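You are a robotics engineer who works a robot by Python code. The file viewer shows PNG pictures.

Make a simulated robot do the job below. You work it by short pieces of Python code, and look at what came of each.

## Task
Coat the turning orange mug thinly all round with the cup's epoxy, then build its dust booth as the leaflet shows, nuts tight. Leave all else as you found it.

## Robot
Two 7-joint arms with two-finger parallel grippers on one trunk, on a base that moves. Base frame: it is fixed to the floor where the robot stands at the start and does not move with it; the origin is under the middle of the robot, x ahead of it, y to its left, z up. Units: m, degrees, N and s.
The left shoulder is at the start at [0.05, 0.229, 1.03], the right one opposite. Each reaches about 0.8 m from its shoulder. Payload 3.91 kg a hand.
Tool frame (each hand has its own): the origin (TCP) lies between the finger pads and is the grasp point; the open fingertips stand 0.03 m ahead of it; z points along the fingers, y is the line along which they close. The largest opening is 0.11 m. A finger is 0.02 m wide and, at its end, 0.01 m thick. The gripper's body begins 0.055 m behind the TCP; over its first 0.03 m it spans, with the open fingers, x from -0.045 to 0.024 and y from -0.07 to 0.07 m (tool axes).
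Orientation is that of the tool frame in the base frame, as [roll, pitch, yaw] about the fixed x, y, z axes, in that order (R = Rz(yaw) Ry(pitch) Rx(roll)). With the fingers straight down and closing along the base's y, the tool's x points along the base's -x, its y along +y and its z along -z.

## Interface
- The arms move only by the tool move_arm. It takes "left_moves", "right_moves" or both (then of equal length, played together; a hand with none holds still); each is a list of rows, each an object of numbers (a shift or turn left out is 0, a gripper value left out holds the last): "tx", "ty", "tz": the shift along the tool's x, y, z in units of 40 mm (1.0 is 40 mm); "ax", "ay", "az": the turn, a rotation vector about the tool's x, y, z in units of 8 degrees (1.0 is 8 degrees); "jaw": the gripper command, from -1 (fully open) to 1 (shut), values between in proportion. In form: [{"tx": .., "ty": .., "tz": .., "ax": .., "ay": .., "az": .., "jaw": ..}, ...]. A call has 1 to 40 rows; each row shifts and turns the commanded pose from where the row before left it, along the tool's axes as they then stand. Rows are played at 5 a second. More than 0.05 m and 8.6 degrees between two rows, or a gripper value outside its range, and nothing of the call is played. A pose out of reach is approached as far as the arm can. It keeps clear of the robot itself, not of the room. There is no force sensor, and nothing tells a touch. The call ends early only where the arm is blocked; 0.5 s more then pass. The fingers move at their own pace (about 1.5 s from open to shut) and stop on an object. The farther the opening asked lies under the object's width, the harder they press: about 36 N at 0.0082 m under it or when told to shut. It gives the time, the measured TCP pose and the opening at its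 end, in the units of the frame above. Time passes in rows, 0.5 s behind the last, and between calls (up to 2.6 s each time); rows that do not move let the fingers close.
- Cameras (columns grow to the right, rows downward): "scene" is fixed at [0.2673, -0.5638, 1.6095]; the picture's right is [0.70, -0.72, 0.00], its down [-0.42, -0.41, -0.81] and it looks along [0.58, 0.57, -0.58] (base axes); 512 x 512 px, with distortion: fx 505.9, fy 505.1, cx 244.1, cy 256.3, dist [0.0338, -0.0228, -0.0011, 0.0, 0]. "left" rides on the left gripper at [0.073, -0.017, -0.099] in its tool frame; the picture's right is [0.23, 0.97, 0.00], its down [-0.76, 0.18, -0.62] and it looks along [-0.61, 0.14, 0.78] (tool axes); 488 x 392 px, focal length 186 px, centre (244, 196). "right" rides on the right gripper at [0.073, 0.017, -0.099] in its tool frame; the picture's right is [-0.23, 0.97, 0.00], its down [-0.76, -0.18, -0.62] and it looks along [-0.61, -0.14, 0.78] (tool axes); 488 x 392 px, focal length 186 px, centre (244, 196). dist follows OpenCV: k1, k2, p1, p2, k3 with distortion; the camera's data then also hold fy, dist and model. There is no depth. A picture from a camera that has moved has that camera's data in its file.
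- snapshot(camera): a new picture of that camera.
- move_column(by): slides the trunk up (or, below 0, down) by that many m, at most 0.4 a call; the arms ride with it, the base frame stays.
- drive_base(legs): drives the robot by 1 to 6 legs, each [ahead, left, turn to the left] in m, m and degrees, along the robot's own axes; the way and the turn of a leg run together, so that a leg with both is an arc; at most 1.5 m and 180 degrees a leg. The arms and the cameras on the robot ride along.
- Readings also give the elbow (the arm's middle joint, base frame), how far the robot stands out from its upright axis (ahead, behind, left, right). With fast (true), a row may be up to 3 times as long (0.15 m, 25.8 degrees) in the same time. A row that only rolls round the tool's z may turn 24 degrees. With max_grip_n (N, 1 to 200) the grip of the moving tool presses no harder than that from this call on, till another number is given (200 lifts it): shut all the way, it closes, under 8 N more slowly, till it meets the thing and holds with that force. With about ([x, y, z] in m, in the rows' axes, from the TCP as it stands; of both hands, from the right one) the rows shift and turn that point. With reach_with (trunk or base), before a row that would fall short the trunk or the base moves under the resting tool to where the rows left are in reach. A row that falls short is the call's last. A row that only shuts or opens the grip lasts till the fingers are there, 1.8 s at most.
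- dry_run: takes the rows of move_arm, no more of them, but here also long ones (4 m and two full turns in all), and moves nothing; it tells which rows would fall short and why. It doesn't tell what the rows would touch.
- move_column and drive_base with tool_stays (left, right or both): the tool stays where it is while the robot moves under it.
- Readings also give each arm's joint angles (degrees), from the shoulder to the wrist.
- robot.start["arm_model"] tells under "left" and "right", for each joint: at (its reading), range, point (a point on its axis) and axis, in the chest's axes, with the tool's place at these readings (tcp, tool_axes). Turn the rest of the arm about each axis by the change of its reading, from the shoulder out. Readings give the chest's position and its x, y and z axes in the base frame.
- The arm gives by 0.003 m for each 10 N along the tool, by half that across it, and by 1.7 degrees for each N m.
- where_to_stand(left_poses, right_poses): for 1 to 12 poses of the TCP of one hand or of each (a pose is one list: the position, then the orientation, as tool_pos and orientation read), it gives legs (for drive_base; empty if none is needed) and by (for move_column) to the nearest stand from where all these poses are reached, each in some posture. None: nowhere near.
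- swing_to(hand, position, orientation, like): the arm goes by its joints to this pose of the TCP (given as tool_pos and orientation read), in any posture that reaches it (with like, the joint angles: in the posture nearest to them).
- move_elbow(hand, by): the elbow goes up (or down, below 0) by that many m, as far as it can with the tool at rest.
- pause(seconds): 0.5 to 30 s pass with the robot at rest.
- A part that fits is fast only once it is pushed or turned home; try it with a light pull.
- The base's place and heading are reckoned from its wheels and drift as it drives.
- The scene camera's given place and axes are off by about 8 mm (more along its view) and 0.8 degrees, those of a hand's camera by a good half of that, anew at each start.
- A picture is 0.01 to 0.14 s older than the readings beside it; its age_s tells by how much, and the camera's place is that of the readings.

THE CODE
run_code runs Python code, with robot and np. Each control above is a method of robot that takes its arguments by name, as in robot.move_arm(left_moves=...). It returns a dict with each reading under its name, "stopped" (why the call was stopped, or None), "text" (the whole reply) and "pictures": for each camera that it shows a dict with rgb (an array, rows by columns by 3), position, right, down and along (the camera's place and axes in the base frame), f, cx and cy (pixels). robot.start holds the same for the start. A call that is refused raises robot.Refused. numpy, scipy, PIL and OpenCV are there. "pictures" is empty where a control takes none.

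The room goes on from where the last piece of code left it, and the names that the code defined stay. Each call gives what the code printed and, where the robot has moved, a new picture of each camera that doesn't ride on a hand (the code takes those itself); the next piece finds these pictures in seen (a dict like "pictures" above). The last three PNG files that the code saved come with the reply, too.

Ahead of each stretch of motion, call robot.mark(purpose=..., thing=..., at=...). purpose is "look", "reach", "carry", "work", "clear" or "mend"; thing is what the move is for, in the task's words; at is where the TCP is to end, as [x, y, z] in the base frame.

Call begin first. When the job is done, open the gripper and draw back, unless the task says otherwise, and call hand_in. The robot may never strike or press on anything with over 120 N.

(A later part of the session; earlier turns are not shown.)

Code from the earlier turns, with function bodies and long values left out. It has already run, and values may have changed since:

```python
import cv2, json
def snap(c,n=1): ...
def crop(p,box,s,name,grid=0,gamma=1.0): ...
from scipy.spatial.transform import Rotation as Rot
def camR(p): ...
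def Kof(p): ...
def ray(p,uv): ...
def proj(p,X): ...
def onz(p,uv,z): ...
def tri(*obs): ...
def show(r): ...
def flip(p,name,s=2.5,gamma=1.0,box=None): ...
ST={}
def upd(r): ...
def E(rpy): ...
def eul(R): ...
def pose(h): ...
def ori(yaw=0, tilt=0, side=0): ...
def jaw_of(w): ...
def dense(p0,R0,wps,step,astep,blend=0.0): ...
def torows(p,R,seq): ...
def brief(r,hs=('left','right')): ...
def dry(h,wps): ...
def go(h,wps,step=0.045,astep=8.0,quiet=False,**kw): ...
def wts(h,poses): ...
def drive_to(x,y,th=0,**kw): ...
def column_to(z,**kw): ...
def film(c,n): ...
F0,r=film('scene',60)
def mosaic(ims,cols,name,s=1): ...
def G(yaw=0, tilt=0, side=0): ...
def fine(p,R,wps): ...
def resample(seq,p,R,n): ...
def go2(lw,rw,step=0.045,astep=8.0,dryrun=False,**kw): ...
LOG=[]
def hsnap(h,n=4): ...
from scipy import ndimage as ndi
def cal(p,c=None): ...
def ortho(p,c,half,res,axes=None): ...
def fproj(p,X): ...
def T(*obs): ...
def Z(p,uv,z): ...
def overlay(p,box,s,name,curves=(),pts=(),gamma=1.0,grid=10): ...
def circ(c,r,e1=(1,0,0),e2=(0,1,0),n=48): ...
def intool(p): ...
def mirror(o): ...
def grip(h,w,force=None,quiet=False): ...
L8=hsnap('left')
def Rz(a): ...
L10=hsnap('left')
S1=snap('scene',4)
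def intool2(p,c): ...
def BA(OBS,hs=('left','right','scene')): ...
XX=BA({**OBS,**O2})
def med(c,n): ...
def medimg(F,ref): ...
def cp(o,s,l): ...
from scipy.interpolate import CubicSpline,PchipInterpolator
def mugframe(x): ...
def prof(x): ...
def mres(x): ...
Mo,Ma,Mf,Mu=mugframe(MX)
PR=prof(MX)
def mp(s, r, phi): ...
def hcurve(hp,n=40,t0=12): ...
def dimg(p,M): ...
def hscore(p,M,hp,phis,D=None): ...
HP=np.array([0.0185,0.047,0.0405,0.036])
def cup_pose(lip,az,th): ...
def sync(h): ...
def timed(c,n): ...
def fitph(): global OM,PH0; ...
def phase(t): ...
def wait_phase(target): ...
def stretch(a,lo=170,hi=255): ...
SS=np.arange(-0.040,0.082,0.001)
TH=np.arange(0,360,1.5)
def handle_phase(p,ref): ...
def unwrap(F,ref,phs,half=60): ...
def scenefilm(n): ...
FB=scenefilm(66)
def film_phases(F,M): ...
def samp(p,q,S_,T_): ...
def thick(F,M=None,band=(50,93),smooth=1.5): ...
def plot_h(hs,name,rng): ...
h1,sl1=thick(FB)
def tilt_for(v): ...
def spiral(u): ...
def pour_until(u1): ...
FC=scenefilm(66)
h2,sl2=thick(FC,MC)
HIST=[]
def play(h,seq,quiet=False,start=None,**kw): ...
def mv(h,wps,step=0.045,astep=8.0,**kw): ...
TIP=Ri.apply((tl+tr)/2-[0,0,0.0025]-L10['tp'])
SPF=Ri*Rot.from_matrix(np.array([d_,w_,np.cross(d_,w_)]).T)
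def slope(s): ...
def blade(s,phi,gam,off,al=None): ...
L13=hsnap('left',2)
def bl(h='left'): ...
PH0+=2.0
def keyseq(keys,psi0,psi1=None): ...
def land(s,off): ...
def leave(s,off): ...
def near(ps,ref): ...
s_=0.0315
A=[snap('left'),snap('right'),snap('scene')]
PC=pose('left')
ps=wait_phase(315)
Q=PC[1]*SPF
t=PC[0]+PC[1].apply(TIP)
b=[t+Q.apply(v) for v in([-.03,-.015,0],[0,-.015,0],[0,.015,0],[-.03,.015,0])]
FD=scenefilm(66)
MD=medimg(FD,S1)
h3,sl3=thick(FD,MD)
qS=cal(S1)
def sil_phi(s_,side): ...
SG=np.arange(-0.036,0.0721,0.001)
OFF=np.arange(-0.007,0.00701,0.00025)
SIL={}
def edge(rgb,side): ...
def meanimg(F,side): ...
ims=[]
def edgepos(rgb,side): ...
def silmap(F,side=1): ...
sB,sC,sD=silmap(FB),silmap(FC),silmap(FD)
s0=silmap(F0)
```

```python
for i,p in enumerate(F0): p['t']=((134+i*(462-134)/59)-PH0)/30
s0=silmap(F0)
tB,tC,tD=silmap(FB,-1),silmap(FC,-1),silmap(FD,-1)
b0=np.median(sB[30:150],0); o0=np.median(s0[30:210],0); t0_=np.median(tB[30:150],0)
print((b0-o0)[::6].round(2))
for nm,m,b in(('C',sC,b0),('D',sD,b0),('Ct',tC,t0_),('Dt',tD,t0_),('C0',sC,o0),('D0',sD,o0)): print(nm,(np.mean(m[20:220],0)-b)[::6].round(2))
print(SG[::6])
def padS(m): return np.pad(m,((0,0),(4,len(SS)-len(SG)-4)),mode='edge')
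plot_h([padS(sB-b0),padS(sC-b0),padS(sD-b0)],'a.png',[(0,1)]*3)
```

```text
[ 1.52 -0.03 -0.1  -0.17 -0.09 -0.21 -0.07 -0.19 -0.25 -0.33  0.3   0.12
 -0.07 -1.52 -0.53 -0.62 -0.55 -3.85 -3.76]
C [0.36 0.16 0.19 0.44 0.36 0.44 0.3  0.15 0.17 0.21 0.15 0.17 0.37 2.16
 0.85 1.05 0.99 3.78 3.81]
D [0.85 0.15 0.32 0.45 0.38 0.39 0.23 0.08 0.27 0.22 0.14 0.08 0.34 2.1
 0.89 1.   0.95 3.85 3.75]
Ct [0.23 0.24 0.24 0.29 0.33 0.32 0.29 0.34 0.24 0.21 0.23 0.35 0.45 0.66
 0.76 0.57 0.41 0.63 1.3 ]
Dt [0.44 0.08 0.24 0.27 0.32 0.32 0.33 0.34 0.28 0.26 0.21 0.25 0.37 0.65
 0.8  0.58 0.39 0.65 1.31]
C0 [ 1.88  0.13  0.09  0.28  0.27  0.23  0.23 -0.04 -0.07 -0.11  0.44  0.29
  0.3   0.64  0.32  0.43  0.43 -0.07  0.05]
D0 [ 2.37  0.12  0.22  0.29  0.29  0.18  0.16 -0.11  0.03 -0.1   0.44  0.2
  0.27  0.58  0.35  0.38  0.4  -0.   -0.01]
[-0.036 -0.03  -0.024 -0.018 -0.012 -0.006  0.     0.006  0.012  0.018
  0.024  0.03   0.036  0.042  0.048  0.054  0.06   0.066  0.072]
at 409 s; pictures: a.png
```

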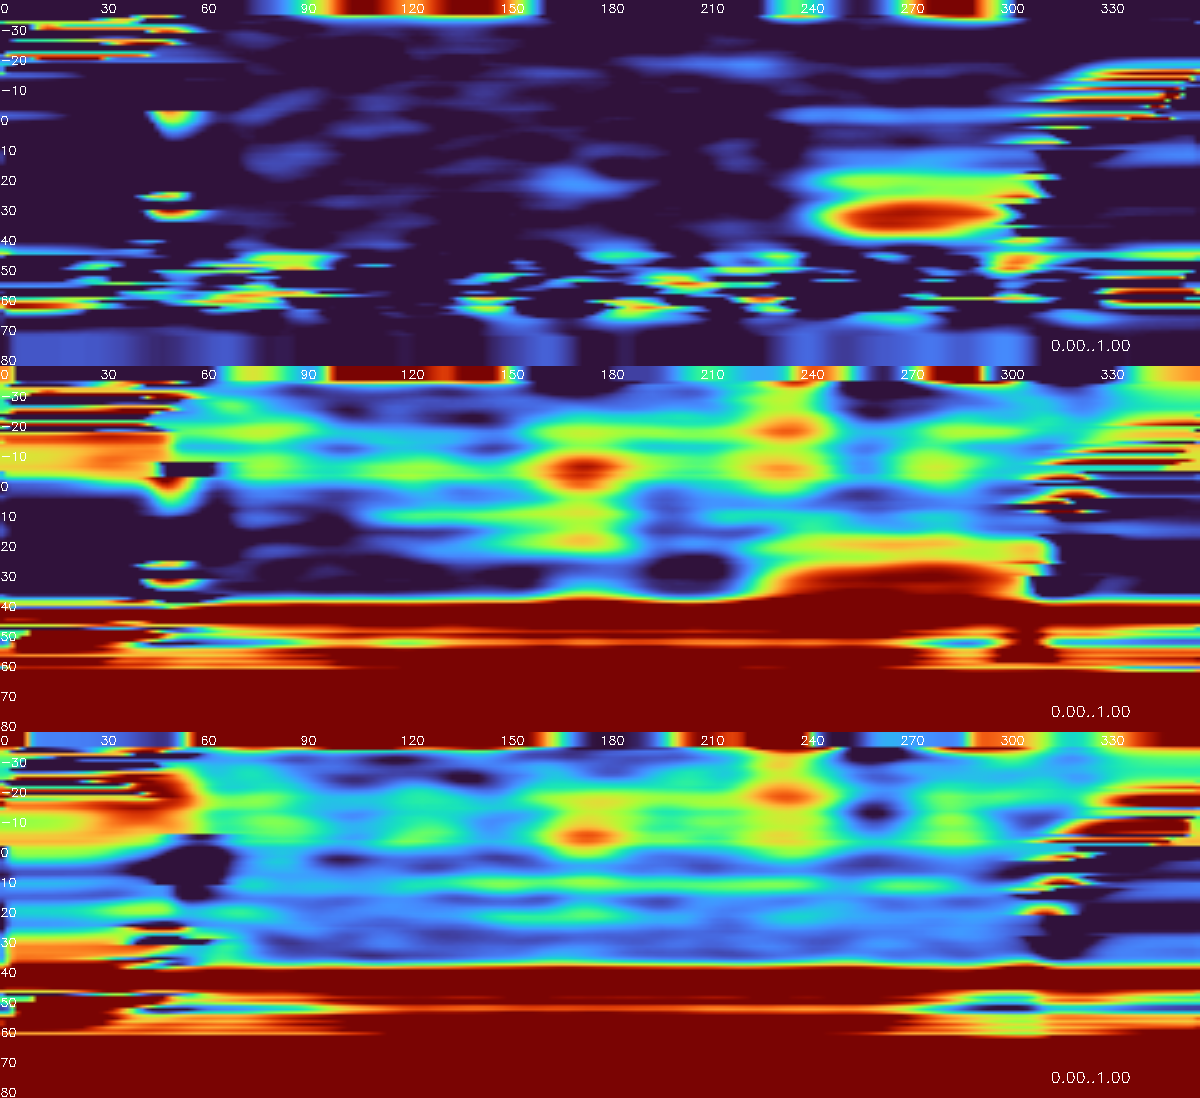

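```python
ROWS=-0.0406+(np.arange(6)+.5)*0.0206
def cells(F,verbose=False):
    M=medimg(F,S1); ph,d=film_phases(F,M); q=qS; out=[];wt=[]
    PHI=np.arange(52,94,1.5)
    for s0_ in ROWS:
        ss=s0_+np.arange(-0.004,0.0041,0.001)
        if s0_<-0.025: ss=ss-0.003
        T_,S_=np.meshgrid(PHI,ss,indexing='ij')
        col=samp(M,q,S_,T_); I0=col.mean(2); g=(samp(M,q,S_,T_+1.5).mean(2)-samp(M,q,S_,T_-1.5).mean(2))/3; g=ndi.gaussian_filter(g,(1,2))
        okm=(np.abs(col[...,0]-col[...,2])<25)&(I0>100)&(g<-0.3)
        uv=proj(q,mp(S_,PR(S_),T_).reshape(-1,3)); num=np.zeros(240);den=np.zeros(240)
        for p,h in zip(F,ph):
            c=samp(p,q,S_,T_); gain=np.median((p['rgb'][215:260,150:200].astype(float)+1)/(M['rgb'][215:260,150:200]+1.)) if False else p['rgb'][100:280,300:500].mean()/M['rgb'][100:280,300:500].mean()
            dd=c.mean(2)/gain-I0
            hs,hr=hcurve(HP,40,-5); huv=proj(q,mp(hs,hr,h)); dist=np.sqrt(((uv[:,None]-huv[None])**2).sum(2)).min(1).reshape(T_.shape)
            if not(-20<(h+180)%360-180<150): dist[:]=99
            w=okm&(dist>6.5)&(np.abs(dd)<45); k=np.round(((T_-h)%360)/1.5).astype(int)%240
            np.add.at(num,k,w*dd*g); np.add.at(den,k,w*g*g)
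        n_=ndi.gaussian_filter1d(num,1,mode='wrap'); d_=ndi.gaussian_filter1d(den,1,mode='wrap'); sl=n_/(d_+0.5)
        dh=-np.radians(sl)*float(PR(s0_))*np.radians(1.5)*1000
        out.append(dh); wt.append(d_)
    out=np.array(out)
    D=np.array([np.roll(out,-8-15*k,1)[:,:15].sum(1) for k in range(16)]).T   # h[k+1]-h[k]
    return D
def table(D,base=None):
    D=D.copy()
    if base is not None: D[:,[0,14,15]]-=base[:,[0,14,15]]
    H=np.concatenate([np.zeros((6,1)),np.cumsum(D,1)],1); clos=H[:,16]
    H=H[:,:16]-np.median(H[:,2:14],1,keepdims=True)
    for i in range(6): print('%5.0f'%(ROWS[i]*1000),' '.join('%5.2f'%x for x in H[i]),'| closure %.2f'%clos[i])
    return H
DB,DC,DD=cells(FB),cells(FC),cells(FD)
print('     ',' '.join('%5.0f'%(11.25+22.5*k) for k in range(16)))
for D in(DB,DC,DD): table(D); print()
```

```text
11    34    56    79   101   124   146   169   191   214   236   259   281   304   326   349
  -30  0.02  0.01  0.00 -0.00 -0.00  0.00  0.01  0.02  0.02  0.00 -0.00 -0.01 -0.02 -0.02  0.01  0.02 | closure 0.02
  -10  0.58  0.02 -0.08 -0.07 -0.05 -0.03 -0.02 -0.00  0.00  0.01  0.02  0.02  0.01  0.01  0.00  0.02 | closure -0.61
   11  0.18 -0.03 -0.11 -0.08 -0.05 -0.03 -0.01  0.02  0.01  0.01  0.04  0.09  0.03 -0.02 -0.10 -0.06 | closure -0.21
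   32  0.25  0.07 -0.05 -0.02 -0.02 -0.01 -0.04  0.18  0.01 -0.06  0.11  0.64  0.87  0.89  0.49  0.43 | closure 0.17
   52  0.36  0.07 -0.01 -0.01 -0.01 -0.00 -0.00  0.01  0.00 -0.00  0.01  0.03  0.04  0.04  0.01  0.04 | closure -0.30
   73 -0.09 -0.09 -0.09 -0.11 -0.10 -0.07 -0.04 -0.01  0.01  0.03  0.04  0.07  0.08  0.08  0.10  0.09 | closure 0.19

  -30  0.02  0.49  0.21  0.10  0.00 -0.11 -0.10 -0.09  0.00 -0.00  0.29 -0.09 -0.06  0.12  0.05  0.42 | closure 0.45
  -10  0.00 -0.07 -0.37 -0.18 -0.32 -0.15 -0.22  0.12  0.01  0.08  0.35 -0.01  0.29  0.14  0.14  0.54 | closure 0.22
   11  0.01 -0.21 -0.30 -0.31 -0.33 -0.17  0.01  0.25 -0.01  0.06  0.19  0.07  0.08 -0.07 -0.14 -0.06 | closure -0.09
   32  0.24 -0.02 -0.19 -0.14 -0.12 -0.11 -0.10  0.14  0.02 -0.02  0.51  0.81  0.97  0.83  0.51  0.50 | closure 0.29
   52  0.38 -0.02 -0.37 -0.39 -0.18 -0.19 -0.01  0.11  0.15  0.09  0.13  0.21  0.01 -0.31 -0.26 -0.59 | closure -0.94
   73 -0.36 -0.28 -0.20 -0.23 -0.36 -0.10  0.29  0.47  0.53  0.12  0.07  0.02 -0.02 -0.03  0.01 -0.07 | closure 0.27

  -30  0.21  0.33  0.17  0.09  0.01 -0.06 -0.07 -0.06 -0.00  0.00  0.23 -0.02 -0.01  0.12  0.11  0.37 | closure 0.23
  -10 -0.02 -0.04 -0.38 -0.18 -0.34 -0.24 -0.28  0.07  0.02  0.06  0.33 -0.02  0.27  0.12  0.11  0.52 | closure 0.26
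   11  0.14  0.02 -0.12 -0.16 -0.18 -0.14 -0.07  0.03  0.01  0.03  0.08  0.05  0.07 -0.01 -0.06  0.01 | closure -0.10
   32  0.03  0.20  0.19 -0.07 -0.10 -0.08 -0.04 -0.00  0.00  0.01  0.03  0.06  0.02 -0.05 -0.13 -0.11 | closure 0.26
   52  0.34 -0.05 -0.39 -0.43 -0.28 -0.07  0.07  0.12  0.15  0.09  0.11  0.13 -0.14 -0.39 -0.36 -0.68 | closure -0.99
   73 -0.28 -0.22 -0.13 -0.15 -0.29 -0.11  0.25  0.39  0.47  0.11  0.05  0.02 -0.03 -0.02  0.00 -0.08 | closure 0.18
at 409 s; pictures: none, as the robot has not moved
```

```python
TIP=TIP-0.003*SPF.apply([0,1,0])
def land(s,off): return [(88,s,80,55,0.058),(98,s,85,50,0.050),(108,s,95,40,0.024),(119,s,105,30,0.003),(126,s,111,24,off),(136,s,109,26,off),(166,s,90,45,off)]
def leave(s,off): return [(-28,s,90,45,off),(0,s,70,65,off-0.0005),(22,s,56,79,off-0.001),(36,s,55,80,off-0.001),(45,s,65,70,0.024),(56,s,77,58,0.054),(63,s,80,55,0.058)]
def bands(ss,off=-0.001,log=None):
    p,R=pose('left'); a=blade(ss[0],80,55,0.058)
    ps=wait_phase(40); ps=near(ps,40); s0_=float((p+R.apply(TIP)-Mo)@Ma)
    r=play('left',keyseq([(50,s0_,80,55,0.058)]+land(ss[0],off),ps))
    for a,b in zip(ss,list(ss[1:])+[None]):
        if r['stopped']: return
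        if log is not None: log.append((snap('left'),snap('right')))
        ps=near(wait_phase(320),-40)
        r=play('left',keyseq(leave(a,off)+(land(b,off) if b is not None else []),ps))
robot.mark(purpose='work',thing='spread the epoxy with the spatula',at=[0.78,-0.20,1.045])
LG=[]; bands([-0.027,-0.008,0.011,0.052,0.067],log=LG)
FE=scenefilm(66); ME=medimg(FE,S1); h4,sl4=thick(FE,ME); plot_h([sl3,sl4],'c.png',[(-3,3)]*2)
mosaic([a['rgb'][0:80,220:340] for a,b in LG],3,'a.png',3.6); mosaic([b['rgb'][70:160,110:220] for a,b in LG],3,'b.png',4)
```

```text
t=421.9 left at [ 0.7683 -0.0636  1.0447] err mm [0.2 0.4 0.3] deg [0.4 0.9 0.5] open 0.0129 q [120.5, 24.0, -110.5, 107.1, -59.2, 77.6, 67.3]
t=433.8 left at [ 0.7677 -0.0933  1.0445] err mm [ 1.6 -1.3  0.1] deg [-0.1 -0.8 -0.3] open 0.0129 q [120.4, 19.5, -109.8, 105.5, -59.6, 75.3, 74.6]
t=445.8 left at [ 0.7648 -0.1173  1.0445] err mm [-1.8  2.4  0. ] deg [-0.2 -0.1 -0. ] open 0.0129 q [121.6, 14.8, -110.6, 102.7, -56.6, 73.3, 80.5]
t=458.6 left at [ 0.7744 -0.1786  1.0458] err mm [-0.  -1.9  1.2] deg [-0.1  0.2 -0.1] open 0.0129 q [120.6, 4.0, -110.3, 91.8, -53.4, 72.5, 90.0]
t=469.9 left at [ 0.7849 -0.2061  1.0458] err mm [ 1.2 -0.3  1.2] deg [0.1 0.1 0.2] open 0.0129 q [120.2, -1.1, -111.0, 85.4, -51.8, 72.4, 98.1]
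t=478.3 left at [ 0.7278 -0.2167  1.0605] err mm [-0.2  0.2 -0.5] deg [ 0.  -0.2  0.1] open 0.0129 q [126.0, -3.5, -108.4, 92.0, -48.0, 72.9, 105.2]
at 492 s; pictures: scene, c.png, a.png, b.png
```

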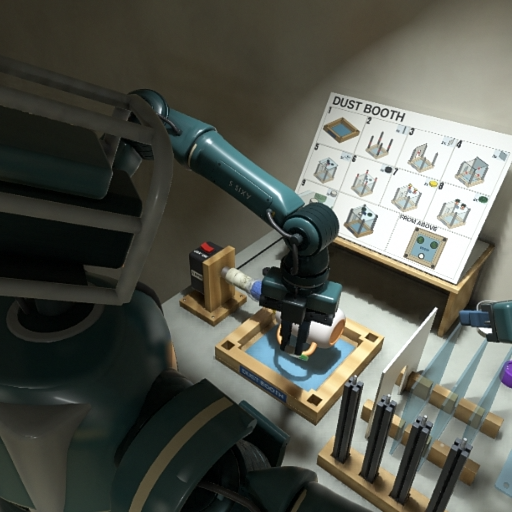

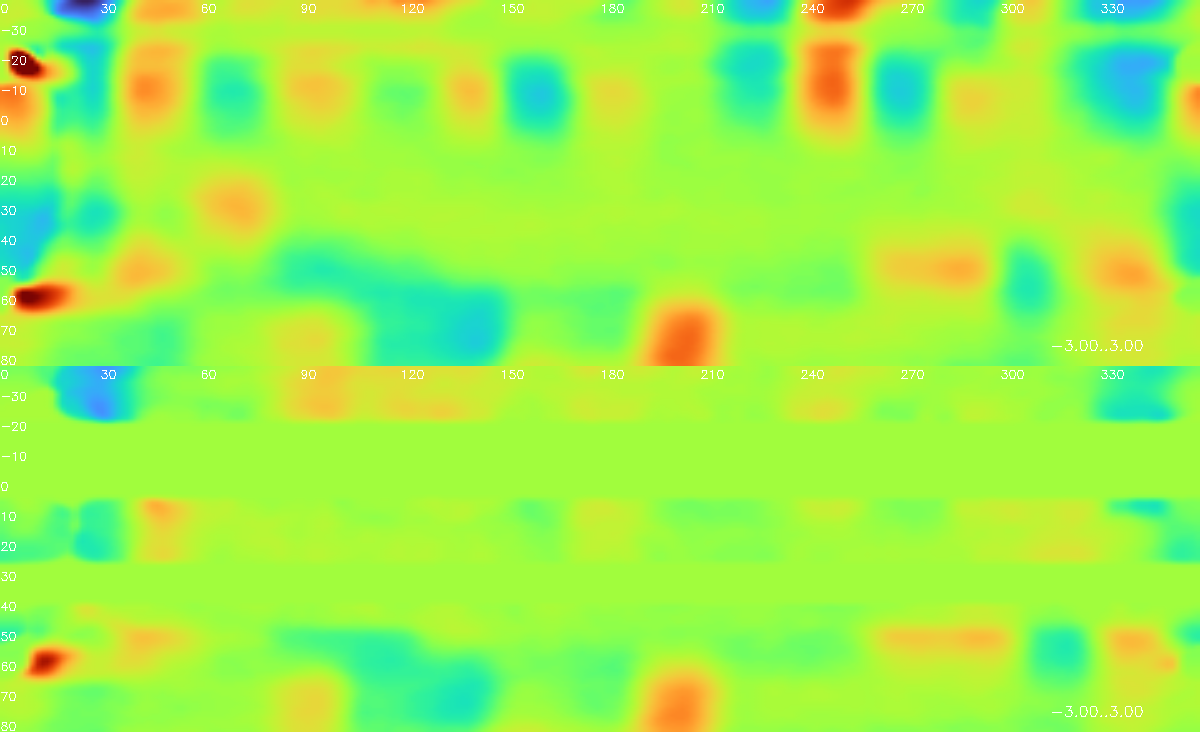

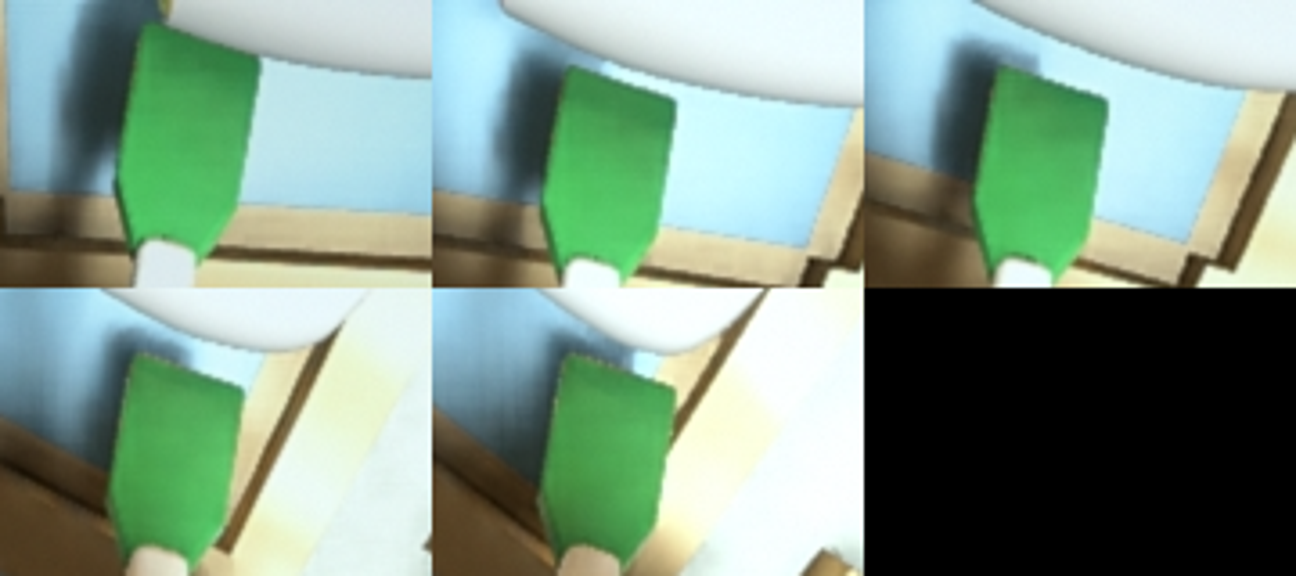

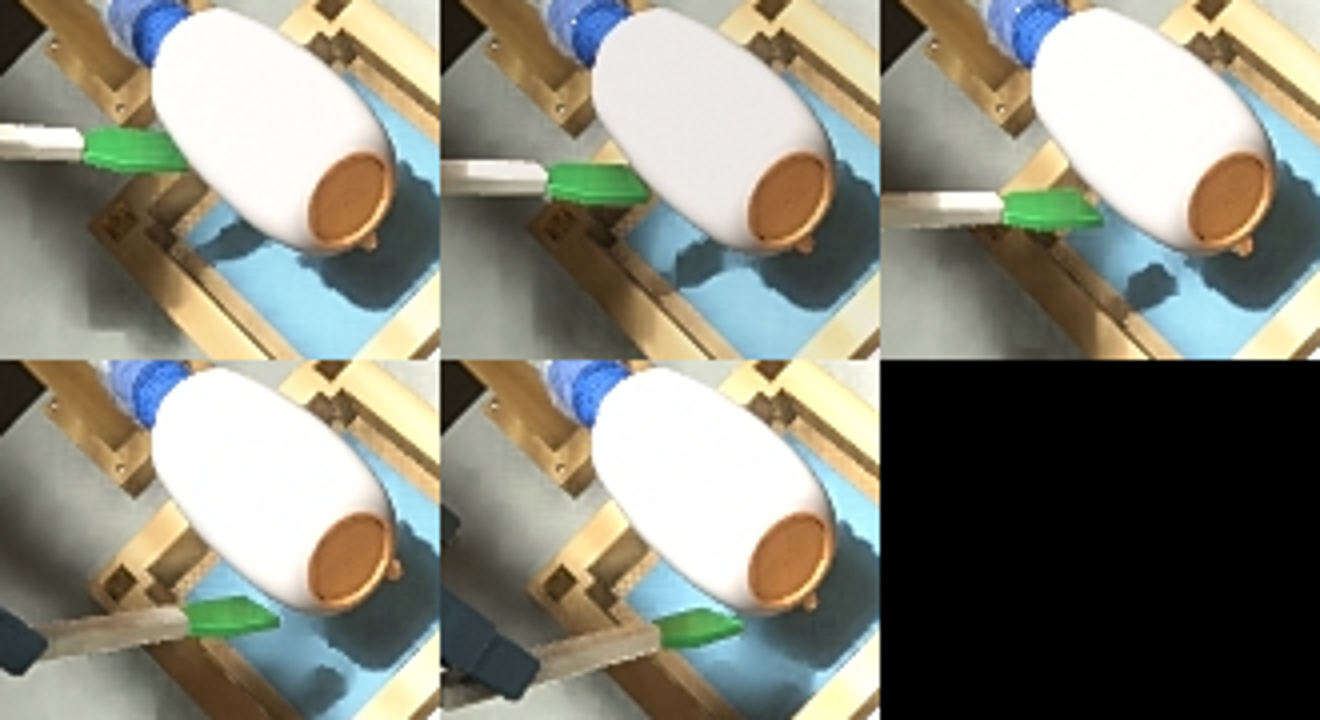

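```python
robot.mark(purpose='mend',thing='spatula back to the rim band',at=[0.712,-0.06,1.06])
mv('left',[blade(-0.027,80,55,0.058)],step=0.03,astep=5)
L14=hsnap('left',3);R14=hsnap('right',3)
FE=scenefilm(66); ME=medimg(FE,S1); h4,sl4=thick(FE,ME); plot_h([sl3,sl4],'c.png',[(-3,3)]*2)
crop(L14,(230,0,320,100),9,'a.png',5); crop(R14,(30,80,140,150),10,'b.png',5)
```

```text
t=494.0 left at [ 0.7119 -0.0655  1.0602] err mm [ 1.  -1.  -1.4] deg [ 0.  -0.  -0.3] open 0.0129 q [125.4, 27.3, -108.5, 119.0, -57.1, 73.6, 74.4]
at 509 s; pictures: scene, c.png, a.png, b.png
```

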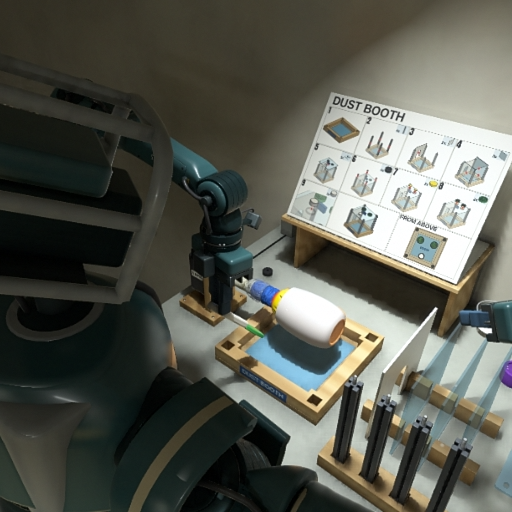

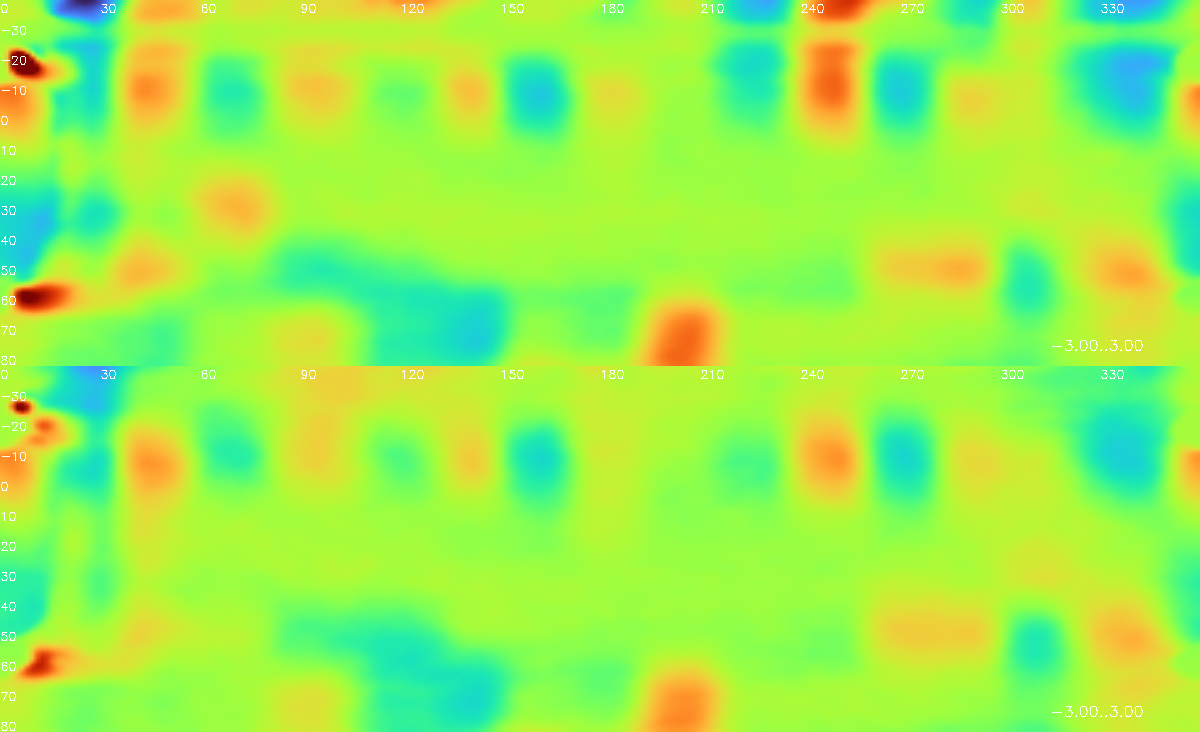

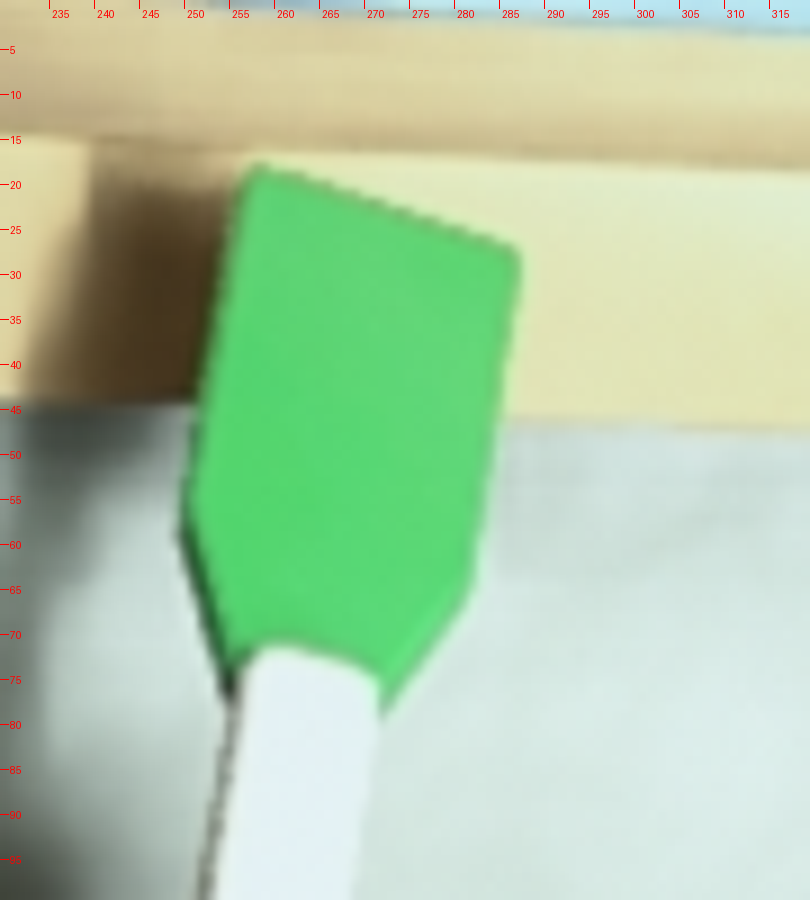

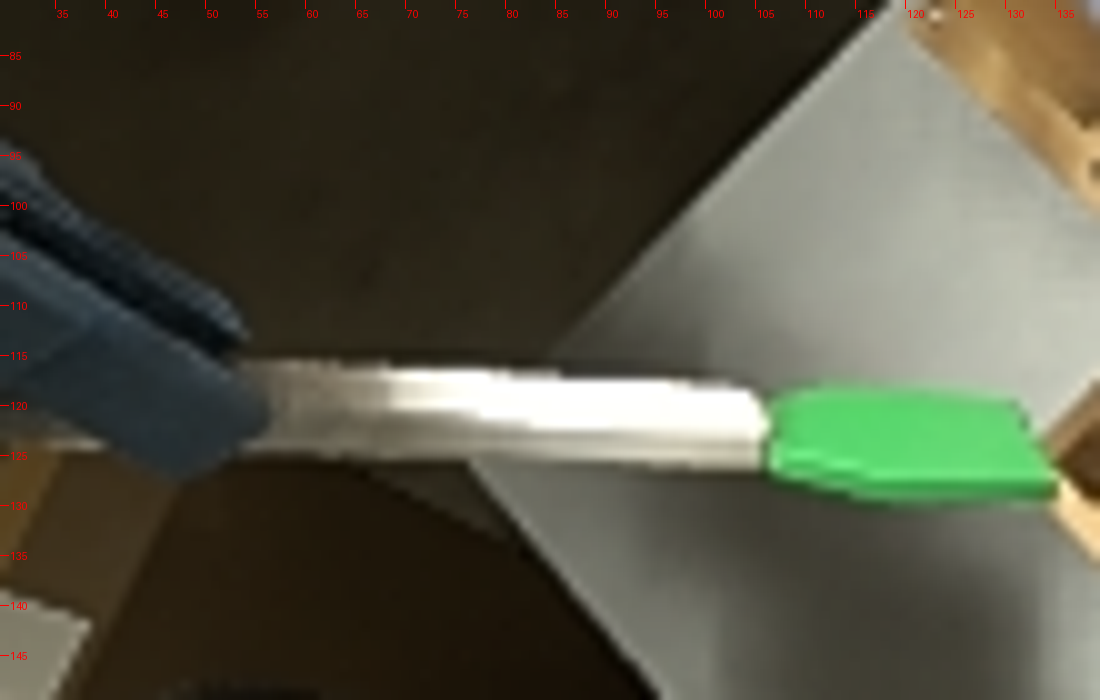

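```python
a,ea=T((L14,(257.5,17.6)),(R14,(131.5,119.7))); b,eb=T((L14,(287.5,27.3)),(R14,(135,127.6))); n_,en=T((L14,(263.5,71.5)),(R14,(105.5,120.5)))
Ri=L14['tR'].inv(); at,bt,nt=[Ri.apply(x-L14['tp']) for x in(a,b,n_)]
print(at,bt,nt,ea,eb,en,np.linalg.norm(a-b)); print('old',TIP,Ri.apply([0,0,0]))
# first grasp, from the table
for k in('sptL','sptR'): print(L8['tR'].inv().apply(XX[k]-L8['tp']))
for k in('tipL','tipR'): print(L10['tR'].inv().apply(XX[k]-L10['tp']))
PIV=np.array([0.0,0,0.026])
for v in((at+bt)/2,TIP,L10['tR'].inv().apply((XX['tipL']+XX['tipR'])/2-L10['tp'])): print(np.linalg.norm((v-PIV)[[0,2]]),np.degrees(np.arctan2((v-PIV)[0],(v-PIV)[2])))
S14=snap('scene',1); crop(S14,(215,300,275,345),16,'a.png',5); print(proj(qS,[a,b]))
```

```text
[ 0.0965 -0.0151  0.1261] [0.0957 0.0131 0.1238] [ 0.0614 -0.0021  0.0849] [array([-0.1, -3.1]), array([-0.5,  0.7])] [array([ 0.1, -2.2]), array([-0.4,  0.5])] [array([ 0. , -1.8]), array([-0.5,  0.4])] 0.028307220163931866
old [0.1036 0.0006 0.118 ] [0. 0. 0.]
[ 0.1066 -0.0125  0.1186]
[0.1055 0.0154 0.1218]
[ 0.1052 -0.0104  0.1162]
[0.1051 0.0176 0.1162]
0.13792156011721682 44.178594356038985
0.13860142455093924 48.38538915557953
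0.13856265991285055 49.39408082705586
[[254.5849 327.9948]
 [263.6876 334.7145]]
at 512 s; pictures: a.png
```

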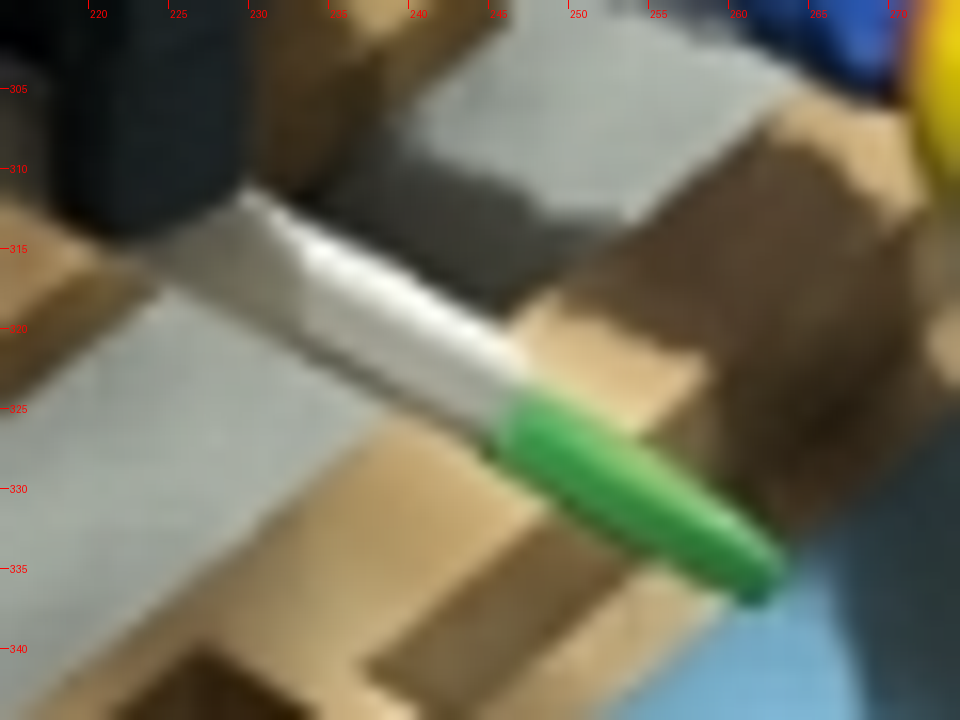

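```python
LT=intool(L14)
def tipmeasure(p,verbose=True):
    a=p['rgb'][0:110,225:325].astype(float); g=(a[...,1]-np.maximum(a[...,0],a[...,2]))/(a[...,1]+10)>0.22
    lab,n=ndi.label(g); g=lab==(np.bincount(lab.ravel())[1:].argmax()+1)
    ys,xs=np.nonzero(g); u=ys+0-0.33*xs; top=u.min()
    band=(u>top+4)&(u<top+9); x0,x1=xs[band].min(),xs[band].max()
    cols=np.arange(x0+5,x1-3); yy=np.array([np.nonzero(g[:,c])[0].min()-0.5 for c in cols]); k=np.polyfit(cols,yy,1)
    xc=(x0+x1)/2+1.0; uv=(225+xc,np.polyval(k,xc)); o,v=ray(LT,uv)
    ts=np.linspace(0.15,0.30,1501); X=o+ts[:,None]*v; rho=np.linalg.norm((X-PIV)[:,[0,2]],axis=1); t=X[np.abs(rho-0.1392).argmin()]
    if verbose: print('tip px',np.round(uv,1),t,'angle %.1f'%np.degrees(np.arctan2(t[0]-PIV[0],t[2]-PIV[2])))
    return t
SPF0=SPF
def settip(t):
    global TIP,SPF
    TIP=t; ang=np.degrees(np.arctan2(t[0]-PIV[0],t[2]-PIV[2])); SPF=Rot.from_euler('y',ang-49.4,degrees=True)*SPF0
tipmeasure(L10);tipmeasure(L13);settip(tipmeasure(L14))
def keyseq(keys,psi0):
    K=np.array(keys,float); f=PchipInterpolator(K[:,0],K[:,1:]); seq=[]; psi=psi0+30*0.06
    while psi<K[-1,0]:
        psi+=6; s_,ph,off=f(np.clip(psi,K[0,0],K[-1,0])); ga=130-ph
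        seq.append(blade(s_,ph,ga,off+0.0045*max(0,-np.cos(np.radians(ga))))+(None,))
    return seq
def land(s,off): return [(90,s,74,0.058),(101,s,77,0.052),(110,s,87,0.025),(119,s,99,0.005),(126,s,108,off),(136,s,106,off),(164,s,85,off)]
def leave(s,off): return [(-35,s,85,off),(-8,s,60,off+0.001),(12,s,42,off+0.002),(24,s,40,off+0.002),(33,s,49,0.022),(44,s,63,0.052),(52,s,72,0.058)]
def bands(ss,off=-0.0015,log=None):
    p,R=pose('left')
    ps=wait_phase(50); ps=near(ps,50); s0_=float((p+R.apply(TIP)-Mo)@Ma)
    r=play('left',keyseq([(56,s0_,80,0.06)]+land(ss[0],off),ps))
    for a,b in zip(ss,list(ss[1:])+[None]):
        if r['stopped']: return
        l=snap('left'); tipmeasure(l)
        if log is not None: log.append((l,snap('right')))
        ps=near(wait_phase(315),-45)
        r=play('left',keyseq(leave(a,off)+(land(b,off) if b is not None else []),ps))
robot.mark(purpose='work',thing='spread the epoxy with the spatula',at=[0.77,-0.09,1.045])
LG=[]; bands([-0.009],log=LG)
l=snap('left'); tipmeasure(l)
FF=scenefilm(66); MF=medimg(FF,S1); h5,sl5=thick(FF,MF); plot_h([sl4,sl5],'c.png',[(-3,3)]*2)
mosaic([a['rgb'][0:80,220:340] for a,b in LG]+[l['rgb'][0:80,220:340]],3,'a.png',3.6)
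```

```text
tip px [277.5   6.7] [ 0.104  -0.0001  0.1185] angle 48.4
tip px [276.5   7.3] [ 0.1035 -0.0008  0.119 ] angle 48.1
tip px [272.5  22.1] [ 0.0949 -0.0004  0.1278] angle 43.0
t=517.8 left at [ 0.7718 -0.0892  1.055 ] err mm [-1.1  1.3 -0.2] deg [-0.1  1.2 -0. ] open 0.0129 q [121.4, 20.2, -109.9, 104.2, -57.8, 76.1, 72.7]
tip px [271.   23.5] [ 0.0938 -0.0013  0.1288] angle 42.4
t=526.3 left at [ 0.719  -0.0919  1.0827] err mm [ 0.6  0.1 -0.7] deg [-0.3 -0.5 -0.1] open 0.0129 q [128.2, 22.8, -106.6, 114.4, -54.3, 74.2, 80.1]
tip px [270.   27.9] [ 0.091  -0.0011  0.1314] angle 40.8
at 540 s; pictures: scene, c.png, a.png
```

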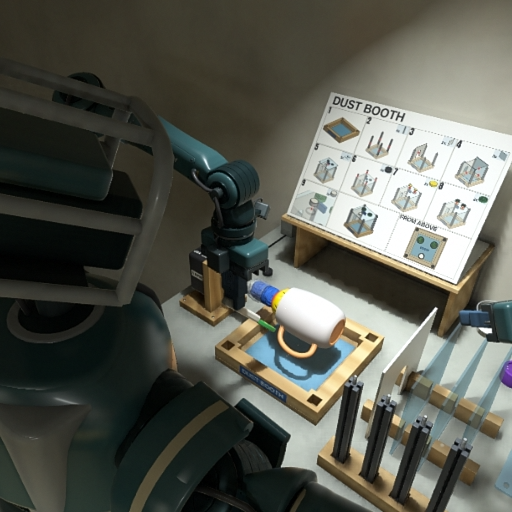

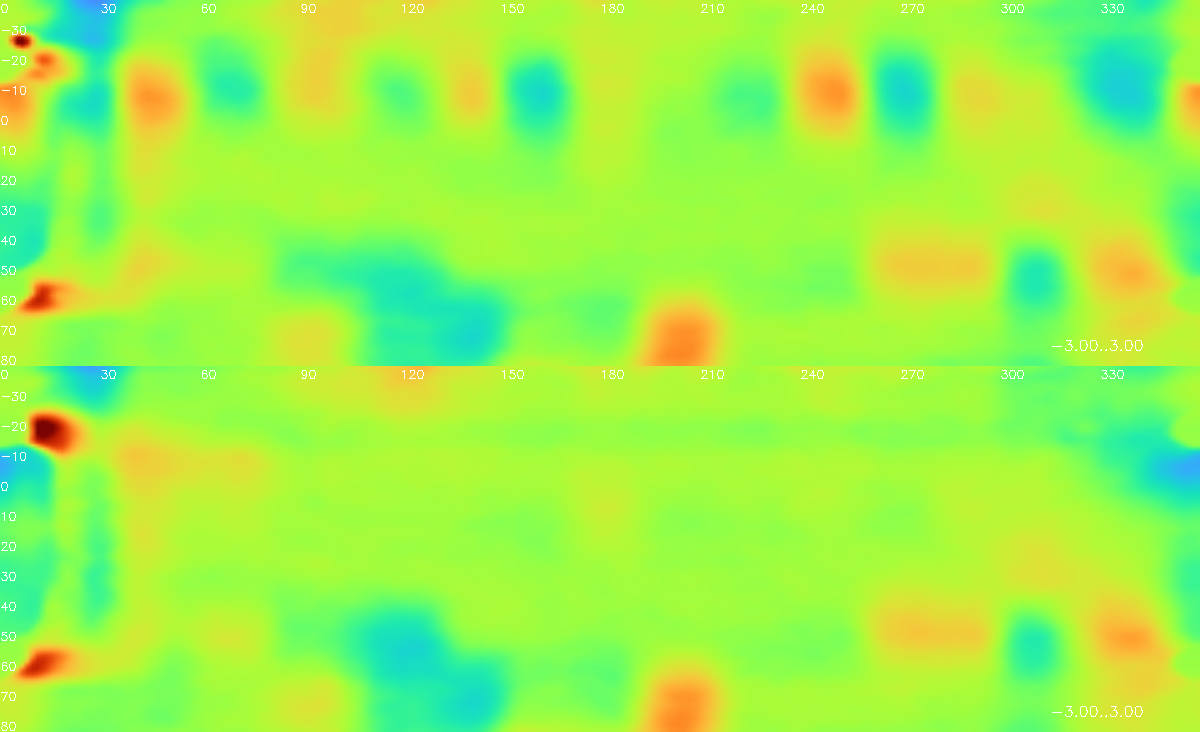

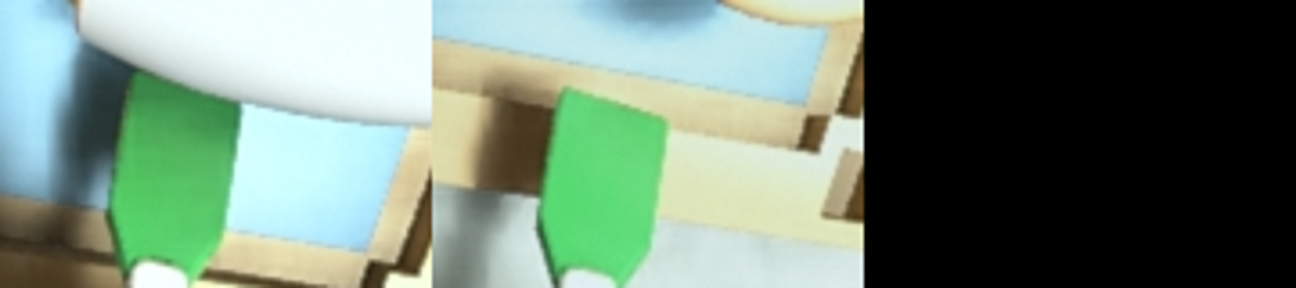

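```python
TR={}
def sync(h,n=1): p,R=pose(h); TR[h]=[p,R,n]
def est(h): return TR[h][0].copy(),TR[h][1]
def qrows(p,R,seq):
    rows=[]
    for q,Q,j in seq:
        t=np.round(R.inv().apply(q-p)/0.04,3); a=np.round(np.degrees((R.inv()*Q).as_rotvec())/8,3)
        d=dict(zip(['tx','ty','tz','ax','ay','az'],[float(x) for x in list(t)+list(a)]))
        if j is not None: d['jaw']=float(j)
        rows.append(d); p=p+R.apply(t*0.04); R=R*Rot.from_rotvec(np.radians(a*8))
    return rows,p,R
def resid(h):
    q,Q=pose(h); return q-TR[h][0],np.degrees((Q*TR[h][1].inv()).as_rotvec())
def fuse(h):
    e,ea=resid(h); n=TR[h][2]; k=1/(min(n,4)+1)
    if np.linalg.norm(e)>0.005 or np.linalg.norm(ea)>1.2: print('  large residual',h,np.round(e*1000,1),np.round(ea,1),'-> resync'); sync(h); return
    TR[h]=[TR[h][0]+k*e,Rot.from_rotvec(np.radians(ea)*k)*TR[h][1],n+1]
def play(h,seq,quiet=False,free=True,**kw):
    rows,p,R=qrows(*est(h),seq)
    for i in range(0,len(rows),40):
        r=upd(robot.move_arm(**{h+'_moves':rows[i:i+40]},**kw))
        if r['stopped']: break
    TR[h][0],TR[h][1]=p,R; e,ea=resid(h); HIST.append((h,r['t'],len(rows),e,ea,free))
    if r['stopped']: print('STOPPED',r['stopped'],r['text'].split('\nt:')[0][:600]); sync(h)
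    elif free: fuse(h)
    if not quiet or r['stopped']: print('t=%s %s at %s res mm %s deg %s open %s q %s'%(r['t'],h,p,np.round(e*1000,1),np.round(ea,1),r[h+'_opening'],r[h+'_joint angles']))
    return r
def mv(h,wps,step=0.045,astep=8.0,**kw):
    p,R=est(h); return play(h,dense(p,R,wps,step,astep),**kw)
def hsnap(h,n=3,free=True):
    p=snap(h,n); p['hand']=h; p['tp'],p['tR']=pose(h); p['base']=list(ST['robot x, y, heading']); p['open']=ST[h+'_opening']
    if free:   # put the camera at the filtered pose
        q,Q=est(h); D=Q*p['tR'].inv(); p['position']=q+D.apply(p['position']-p['tp'])
        for k in('right','down','along'): p[k]=D.apply(p[k])
        p['tp'],p['tR']=q,Q
    LOG.append(p); return p
sync('left');sync('right')
settip(tipmeasure(l))
def keyseq(keys,psi0):
    K=np.array(keys,float); f=PchipInterpolator(K[:,0],K[:,1:]); seq=[]; psi=psi0+30*0.06
    while psi<K[-1,0]:
        psi+=6; s_,ph,off=f(np.clip(psi,K[0,0],K[-1,0])); ga=128-ph
        seq.append(blade(s_,ph,ga,off+0.0045*max(0,-np.cos(np.radians(ga))))+(None,))
    return seq
def bands(ss,off=-0.0005,log=None):
    p,R=est('left')
    ps=wait_phase(45); ps=near(ps,45); s0_=float((p+R.apply(TIP)-Mo)@Ma)
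    r=play('left',keyseq([(50,s0_,72,0.06)]+land(ss[0],off),ps),free=False)
    for a,b in zip(ss,list(ss[1:])+[None]):
        if r['stopped']: return
        l=snap('left'); tipmeasure(l)
        if log is not None: log.append((l,snap('right')))
        ps=near(wait_phase(315),-45)
        r=play('left',keyseq(leave(a,off)+(land(b,off) if b is not None else []),ps),free=b is None)
robot.mark(purpose='work',thing='spread the epoxy with the spatula',at=[0.78,-0.19,1.05])
LG=[]; bands([0.050,0.067],log=LG)
l=snap('left'); settip(tipmeasure(l))
FG=scenefilm(66); MG=medimg(FG,S1); h6,sl6=thick(FG,MG); plot_h([sl5,sl6],'c.png',[(-3,3)]*2)
mosaic([a['rgb'][0:80,220:340] for a,b in LG]+[l['rgb'][0:80,220:340]],3,'a.png',3.6)
```

```text
tip px [270.   27.9] [ 0.091  -0.0011  0.1314] angle 40.8
t=553.9 left at [ 0.7837 -0.1745  1.0584] res mm [-2.8  0.1 -0.6] deg [0.1 0.7 0.1] open 0.0129 q [122.7, 3.6, -110.9, 90.2, -52.1, 74.6, 87.9]
tip px [269.5  29.9] [ 0.0896 -0.001   0.1326] angle 40.1
t=566.0 left at [ 0.7941 -0.2072  1.0578] res mm [-0.5  1.1  0.9] deg [-0.2  0.6  0.1] open 0.0129 q [122.3, -3.1, -112.2, 81.6, -49.3, 75.1, 95.6]
tip px [269.5  32.3] [ 0.088  -0.0004  0.1338] angle 39.2
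t=574.4 left at [ 0.7423 -0.2198  1.0835] res mm [-0.2 -0.1  0.6] deg [ 0.4 -0.3  0.2] open 0.0129 q [127.7, -6.4, -108.4, 85.3, -46.2, 79.2, 101.9]
tip px [269.5  32.8] [ 0.0877 -0.0002  0.1341] angle 39.1
at 588 s; pictures: scene, c.png, a.png
```

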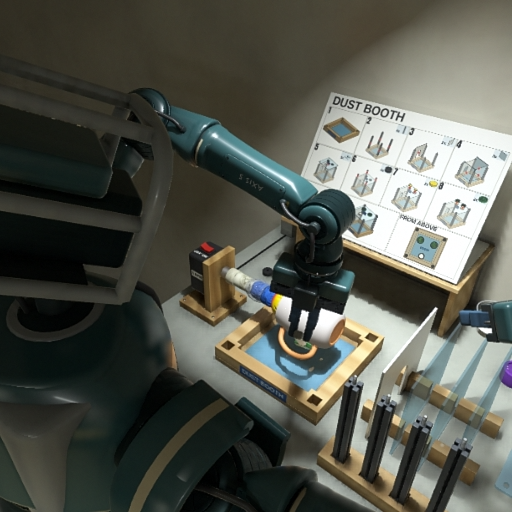

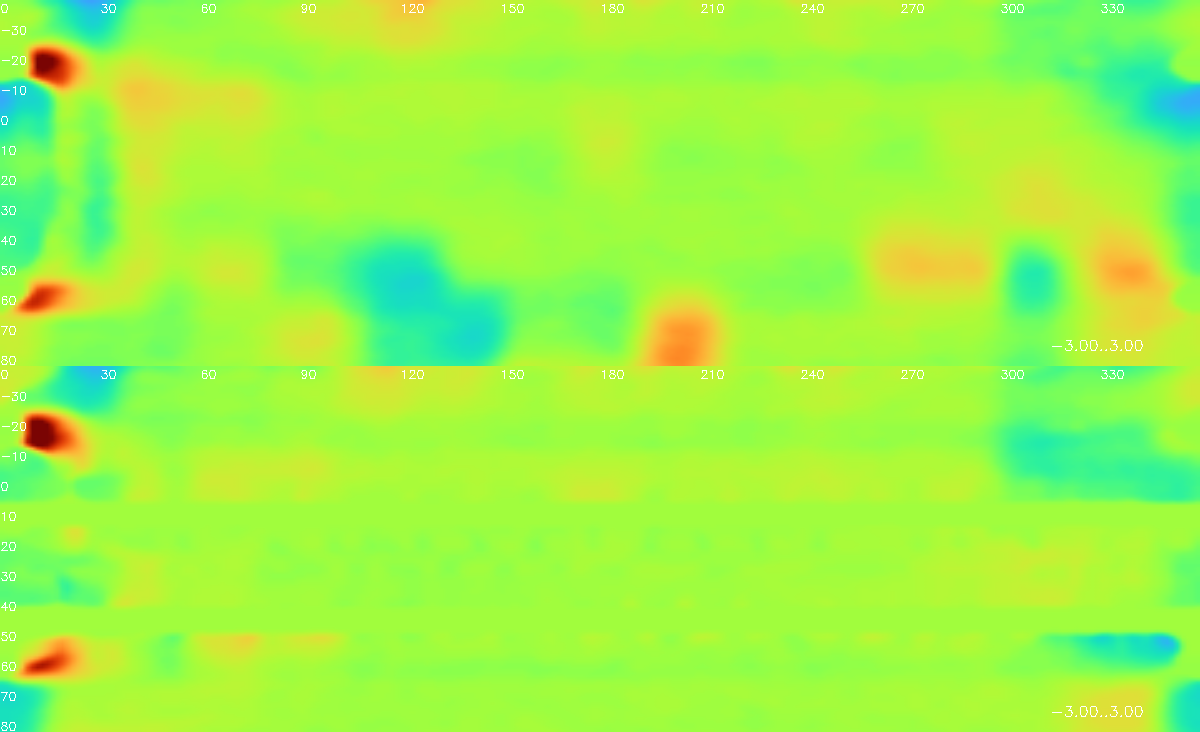

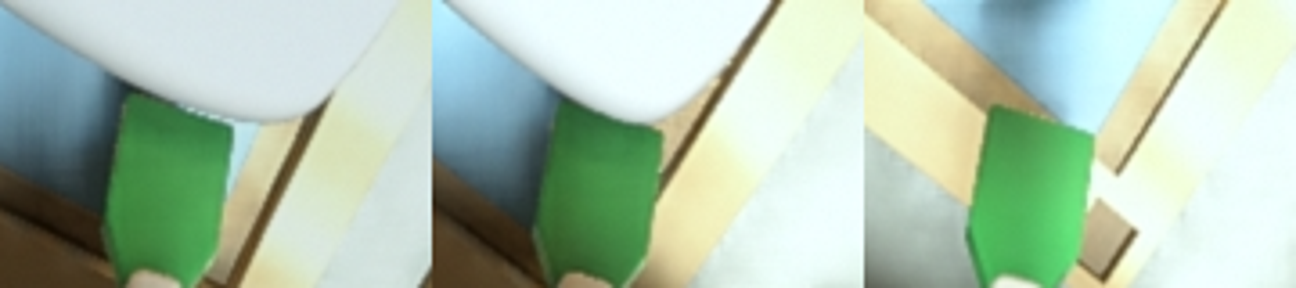

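```python
robot.mark(purpose='look',thing='coat on the mug',at=[0.72,-0.06,1.08])
mv('left',[blade(-0.030,72,56,0.06)],step=0.03,astep=5)
FG=scenefilm(72); MG=medimg(FG,S1); h6,sl6=thick(FG,MG)
near_h=(np.abs((TH-10+180)%360-180)<60)[:,None]&np.ones((1,len(SS)),bool)
base=sl1*near_h*((np.abs(SS-0.031)>0.02)[None]|(TH<100)[:,None]|(TH>335)[:,None])
plot_h([sl6,sl6-base],'c.png',[(-2,2)]*2)
def table2(sl):
    print('     ',' '.join('%5.0f'%(11.25+22.5*k) for k in range(16))); out=[]
    for s0_ in ROWS:
        j=np.abs(SS-(s0_-0.004*(s0_<-0.025)+0.005*(abs(s0_+0.01)<0.005)-0.004*(abs(s0_-0.052)<0.005)))<0.0035; x=sl[:,j].mean(1); x=x-np.median(x[50:190]); dh=-np.radians(x)*float(PR(s0_))*np.radians(1.5)*1000
        H=np.cumsum(dh); H=H-np.median(H[50:190]); H=H[np.round((11.25+22.5*np.arange(16))/1.5).astype(int)]; out.append(H)
        print('%5.0f'%(s0_*1000),' '.join('%5.2f'%v for v in H))
    return np.array(out)
table2(sl1);table2(sl6-base)
sG=silmap(FG);tG=silmap(FG,-1)
for nm,m,b in(('G',sG,b0),('Gt',tG,t0_),('G0',sG,o0),('C0',sC,o0)): print(nm,[round(float((np.mean(m[50:190],0)-b)[np.abs(SG-s_)<0.009].mean()),2) for s_ in ROWS])
```

```text
t=590.4 left at [ 0.7219 -0.0581  1.0853] res mm [0.3 1.9 0.1] deg [ 0.   0.3 -0.2] open 0.0129 q [128.4, 30.4, -107.3, 118.5, -56.5, 74.8, 72.0]
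         11    34    56    79   101   124   146   169   191   214   236   259   281   304   326   349
  -30 -0.15 -0.06 -0.00 -0.01 -0.00 -0.00  0.00  0.01  0.02  0.01 -0.00 -0.02 -0.02 -0.00  0.05  0.07
  -10  0.08  0.03 -0.02 -0.02 -0.01 -0.00  0.00  0.00  0.00  0.01 -0.00 -0.02 -0.04 -0.04 -0.04 -0.03
   11  0.03  0.01 -0.02 -0.01  0.01  0.00  0.00  0.01 -0.01 -0.01 -0.01  0.01 -0.07 -0.12 -0.19 -0.16
   32  0.10  0.08  0.01  0.02 -0.00 -0.01 -0.06  0.14 -0.05 -0.13  0.06  0.52  0.75  0.75  0.32  0.27
   52  0.07  0.05  0.01  0.01  0.00 -0.00 -0.02  0.01 -0.02 -0.04 -0.02  0.05  0.09  0.10  0.04  0.06
   73 -0.00 -0.00  0.00  0.00 -0.00 -0.00 -0.01 -0.01  0.00  0.00  0.00  0.01  0.00  0.01  0.01  0.01
         11    34    56    79   101   124   146   169   191   214   236   259   281   304   326   349
  -30 -0.35 -0.11 -0.01  0.07  0.11  0.06 -0.01 -0.00 -0.00 -0.01  0.01 -0.01  0.02  0.10  0.22  0.30
  -10 -0.07  0.00  0.06  0.04 -0.00 -0.00  0.00  0.01 -0.01  0.00  0.00 -0.01 -0.00  0.07  0.26  0.41
   11  0.19  0.16  0.12  0.01  0.00  0.02  0.05  0.07 -0.02 -0.00 -0.02 -0.06 -0.08 -0.18 -0.28 -0.32
   32 -0.20 -0.05 -0.02 -0.04 -0.04 -0.02 -0.00  0.02  0.02  0.02  0.02 -0.00 -0.07 -0.18 -0.41 -0.49
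   52  0.15  0.12  0.16  0.14  0.01 -0.01 -0.02 -0.02 -0.01  0.00  0.01  0.01  0.01  0.04  0.25  0.43
   73  0.06  0.08  0.03 -0.00 -0.01 -0.00  0.00 -0.00  0.00  0.00  0.00  0.01 -0.01 -0.02 -0.09 -0.21
G [0.22, 0.27, 0.25, 0.34, 0.64, 3.54]
Gt [0.16, 0.17, 0.3, 0.35, 0.26, 0.42]
G0 [0.4, 0.12, 0.03, 0.33, 0.01, -0.21]
C0 [0.38, 0.26, 0.02, 0.45, 0.51, 0.09]
at 605 s; pictures: scene, c.png
```

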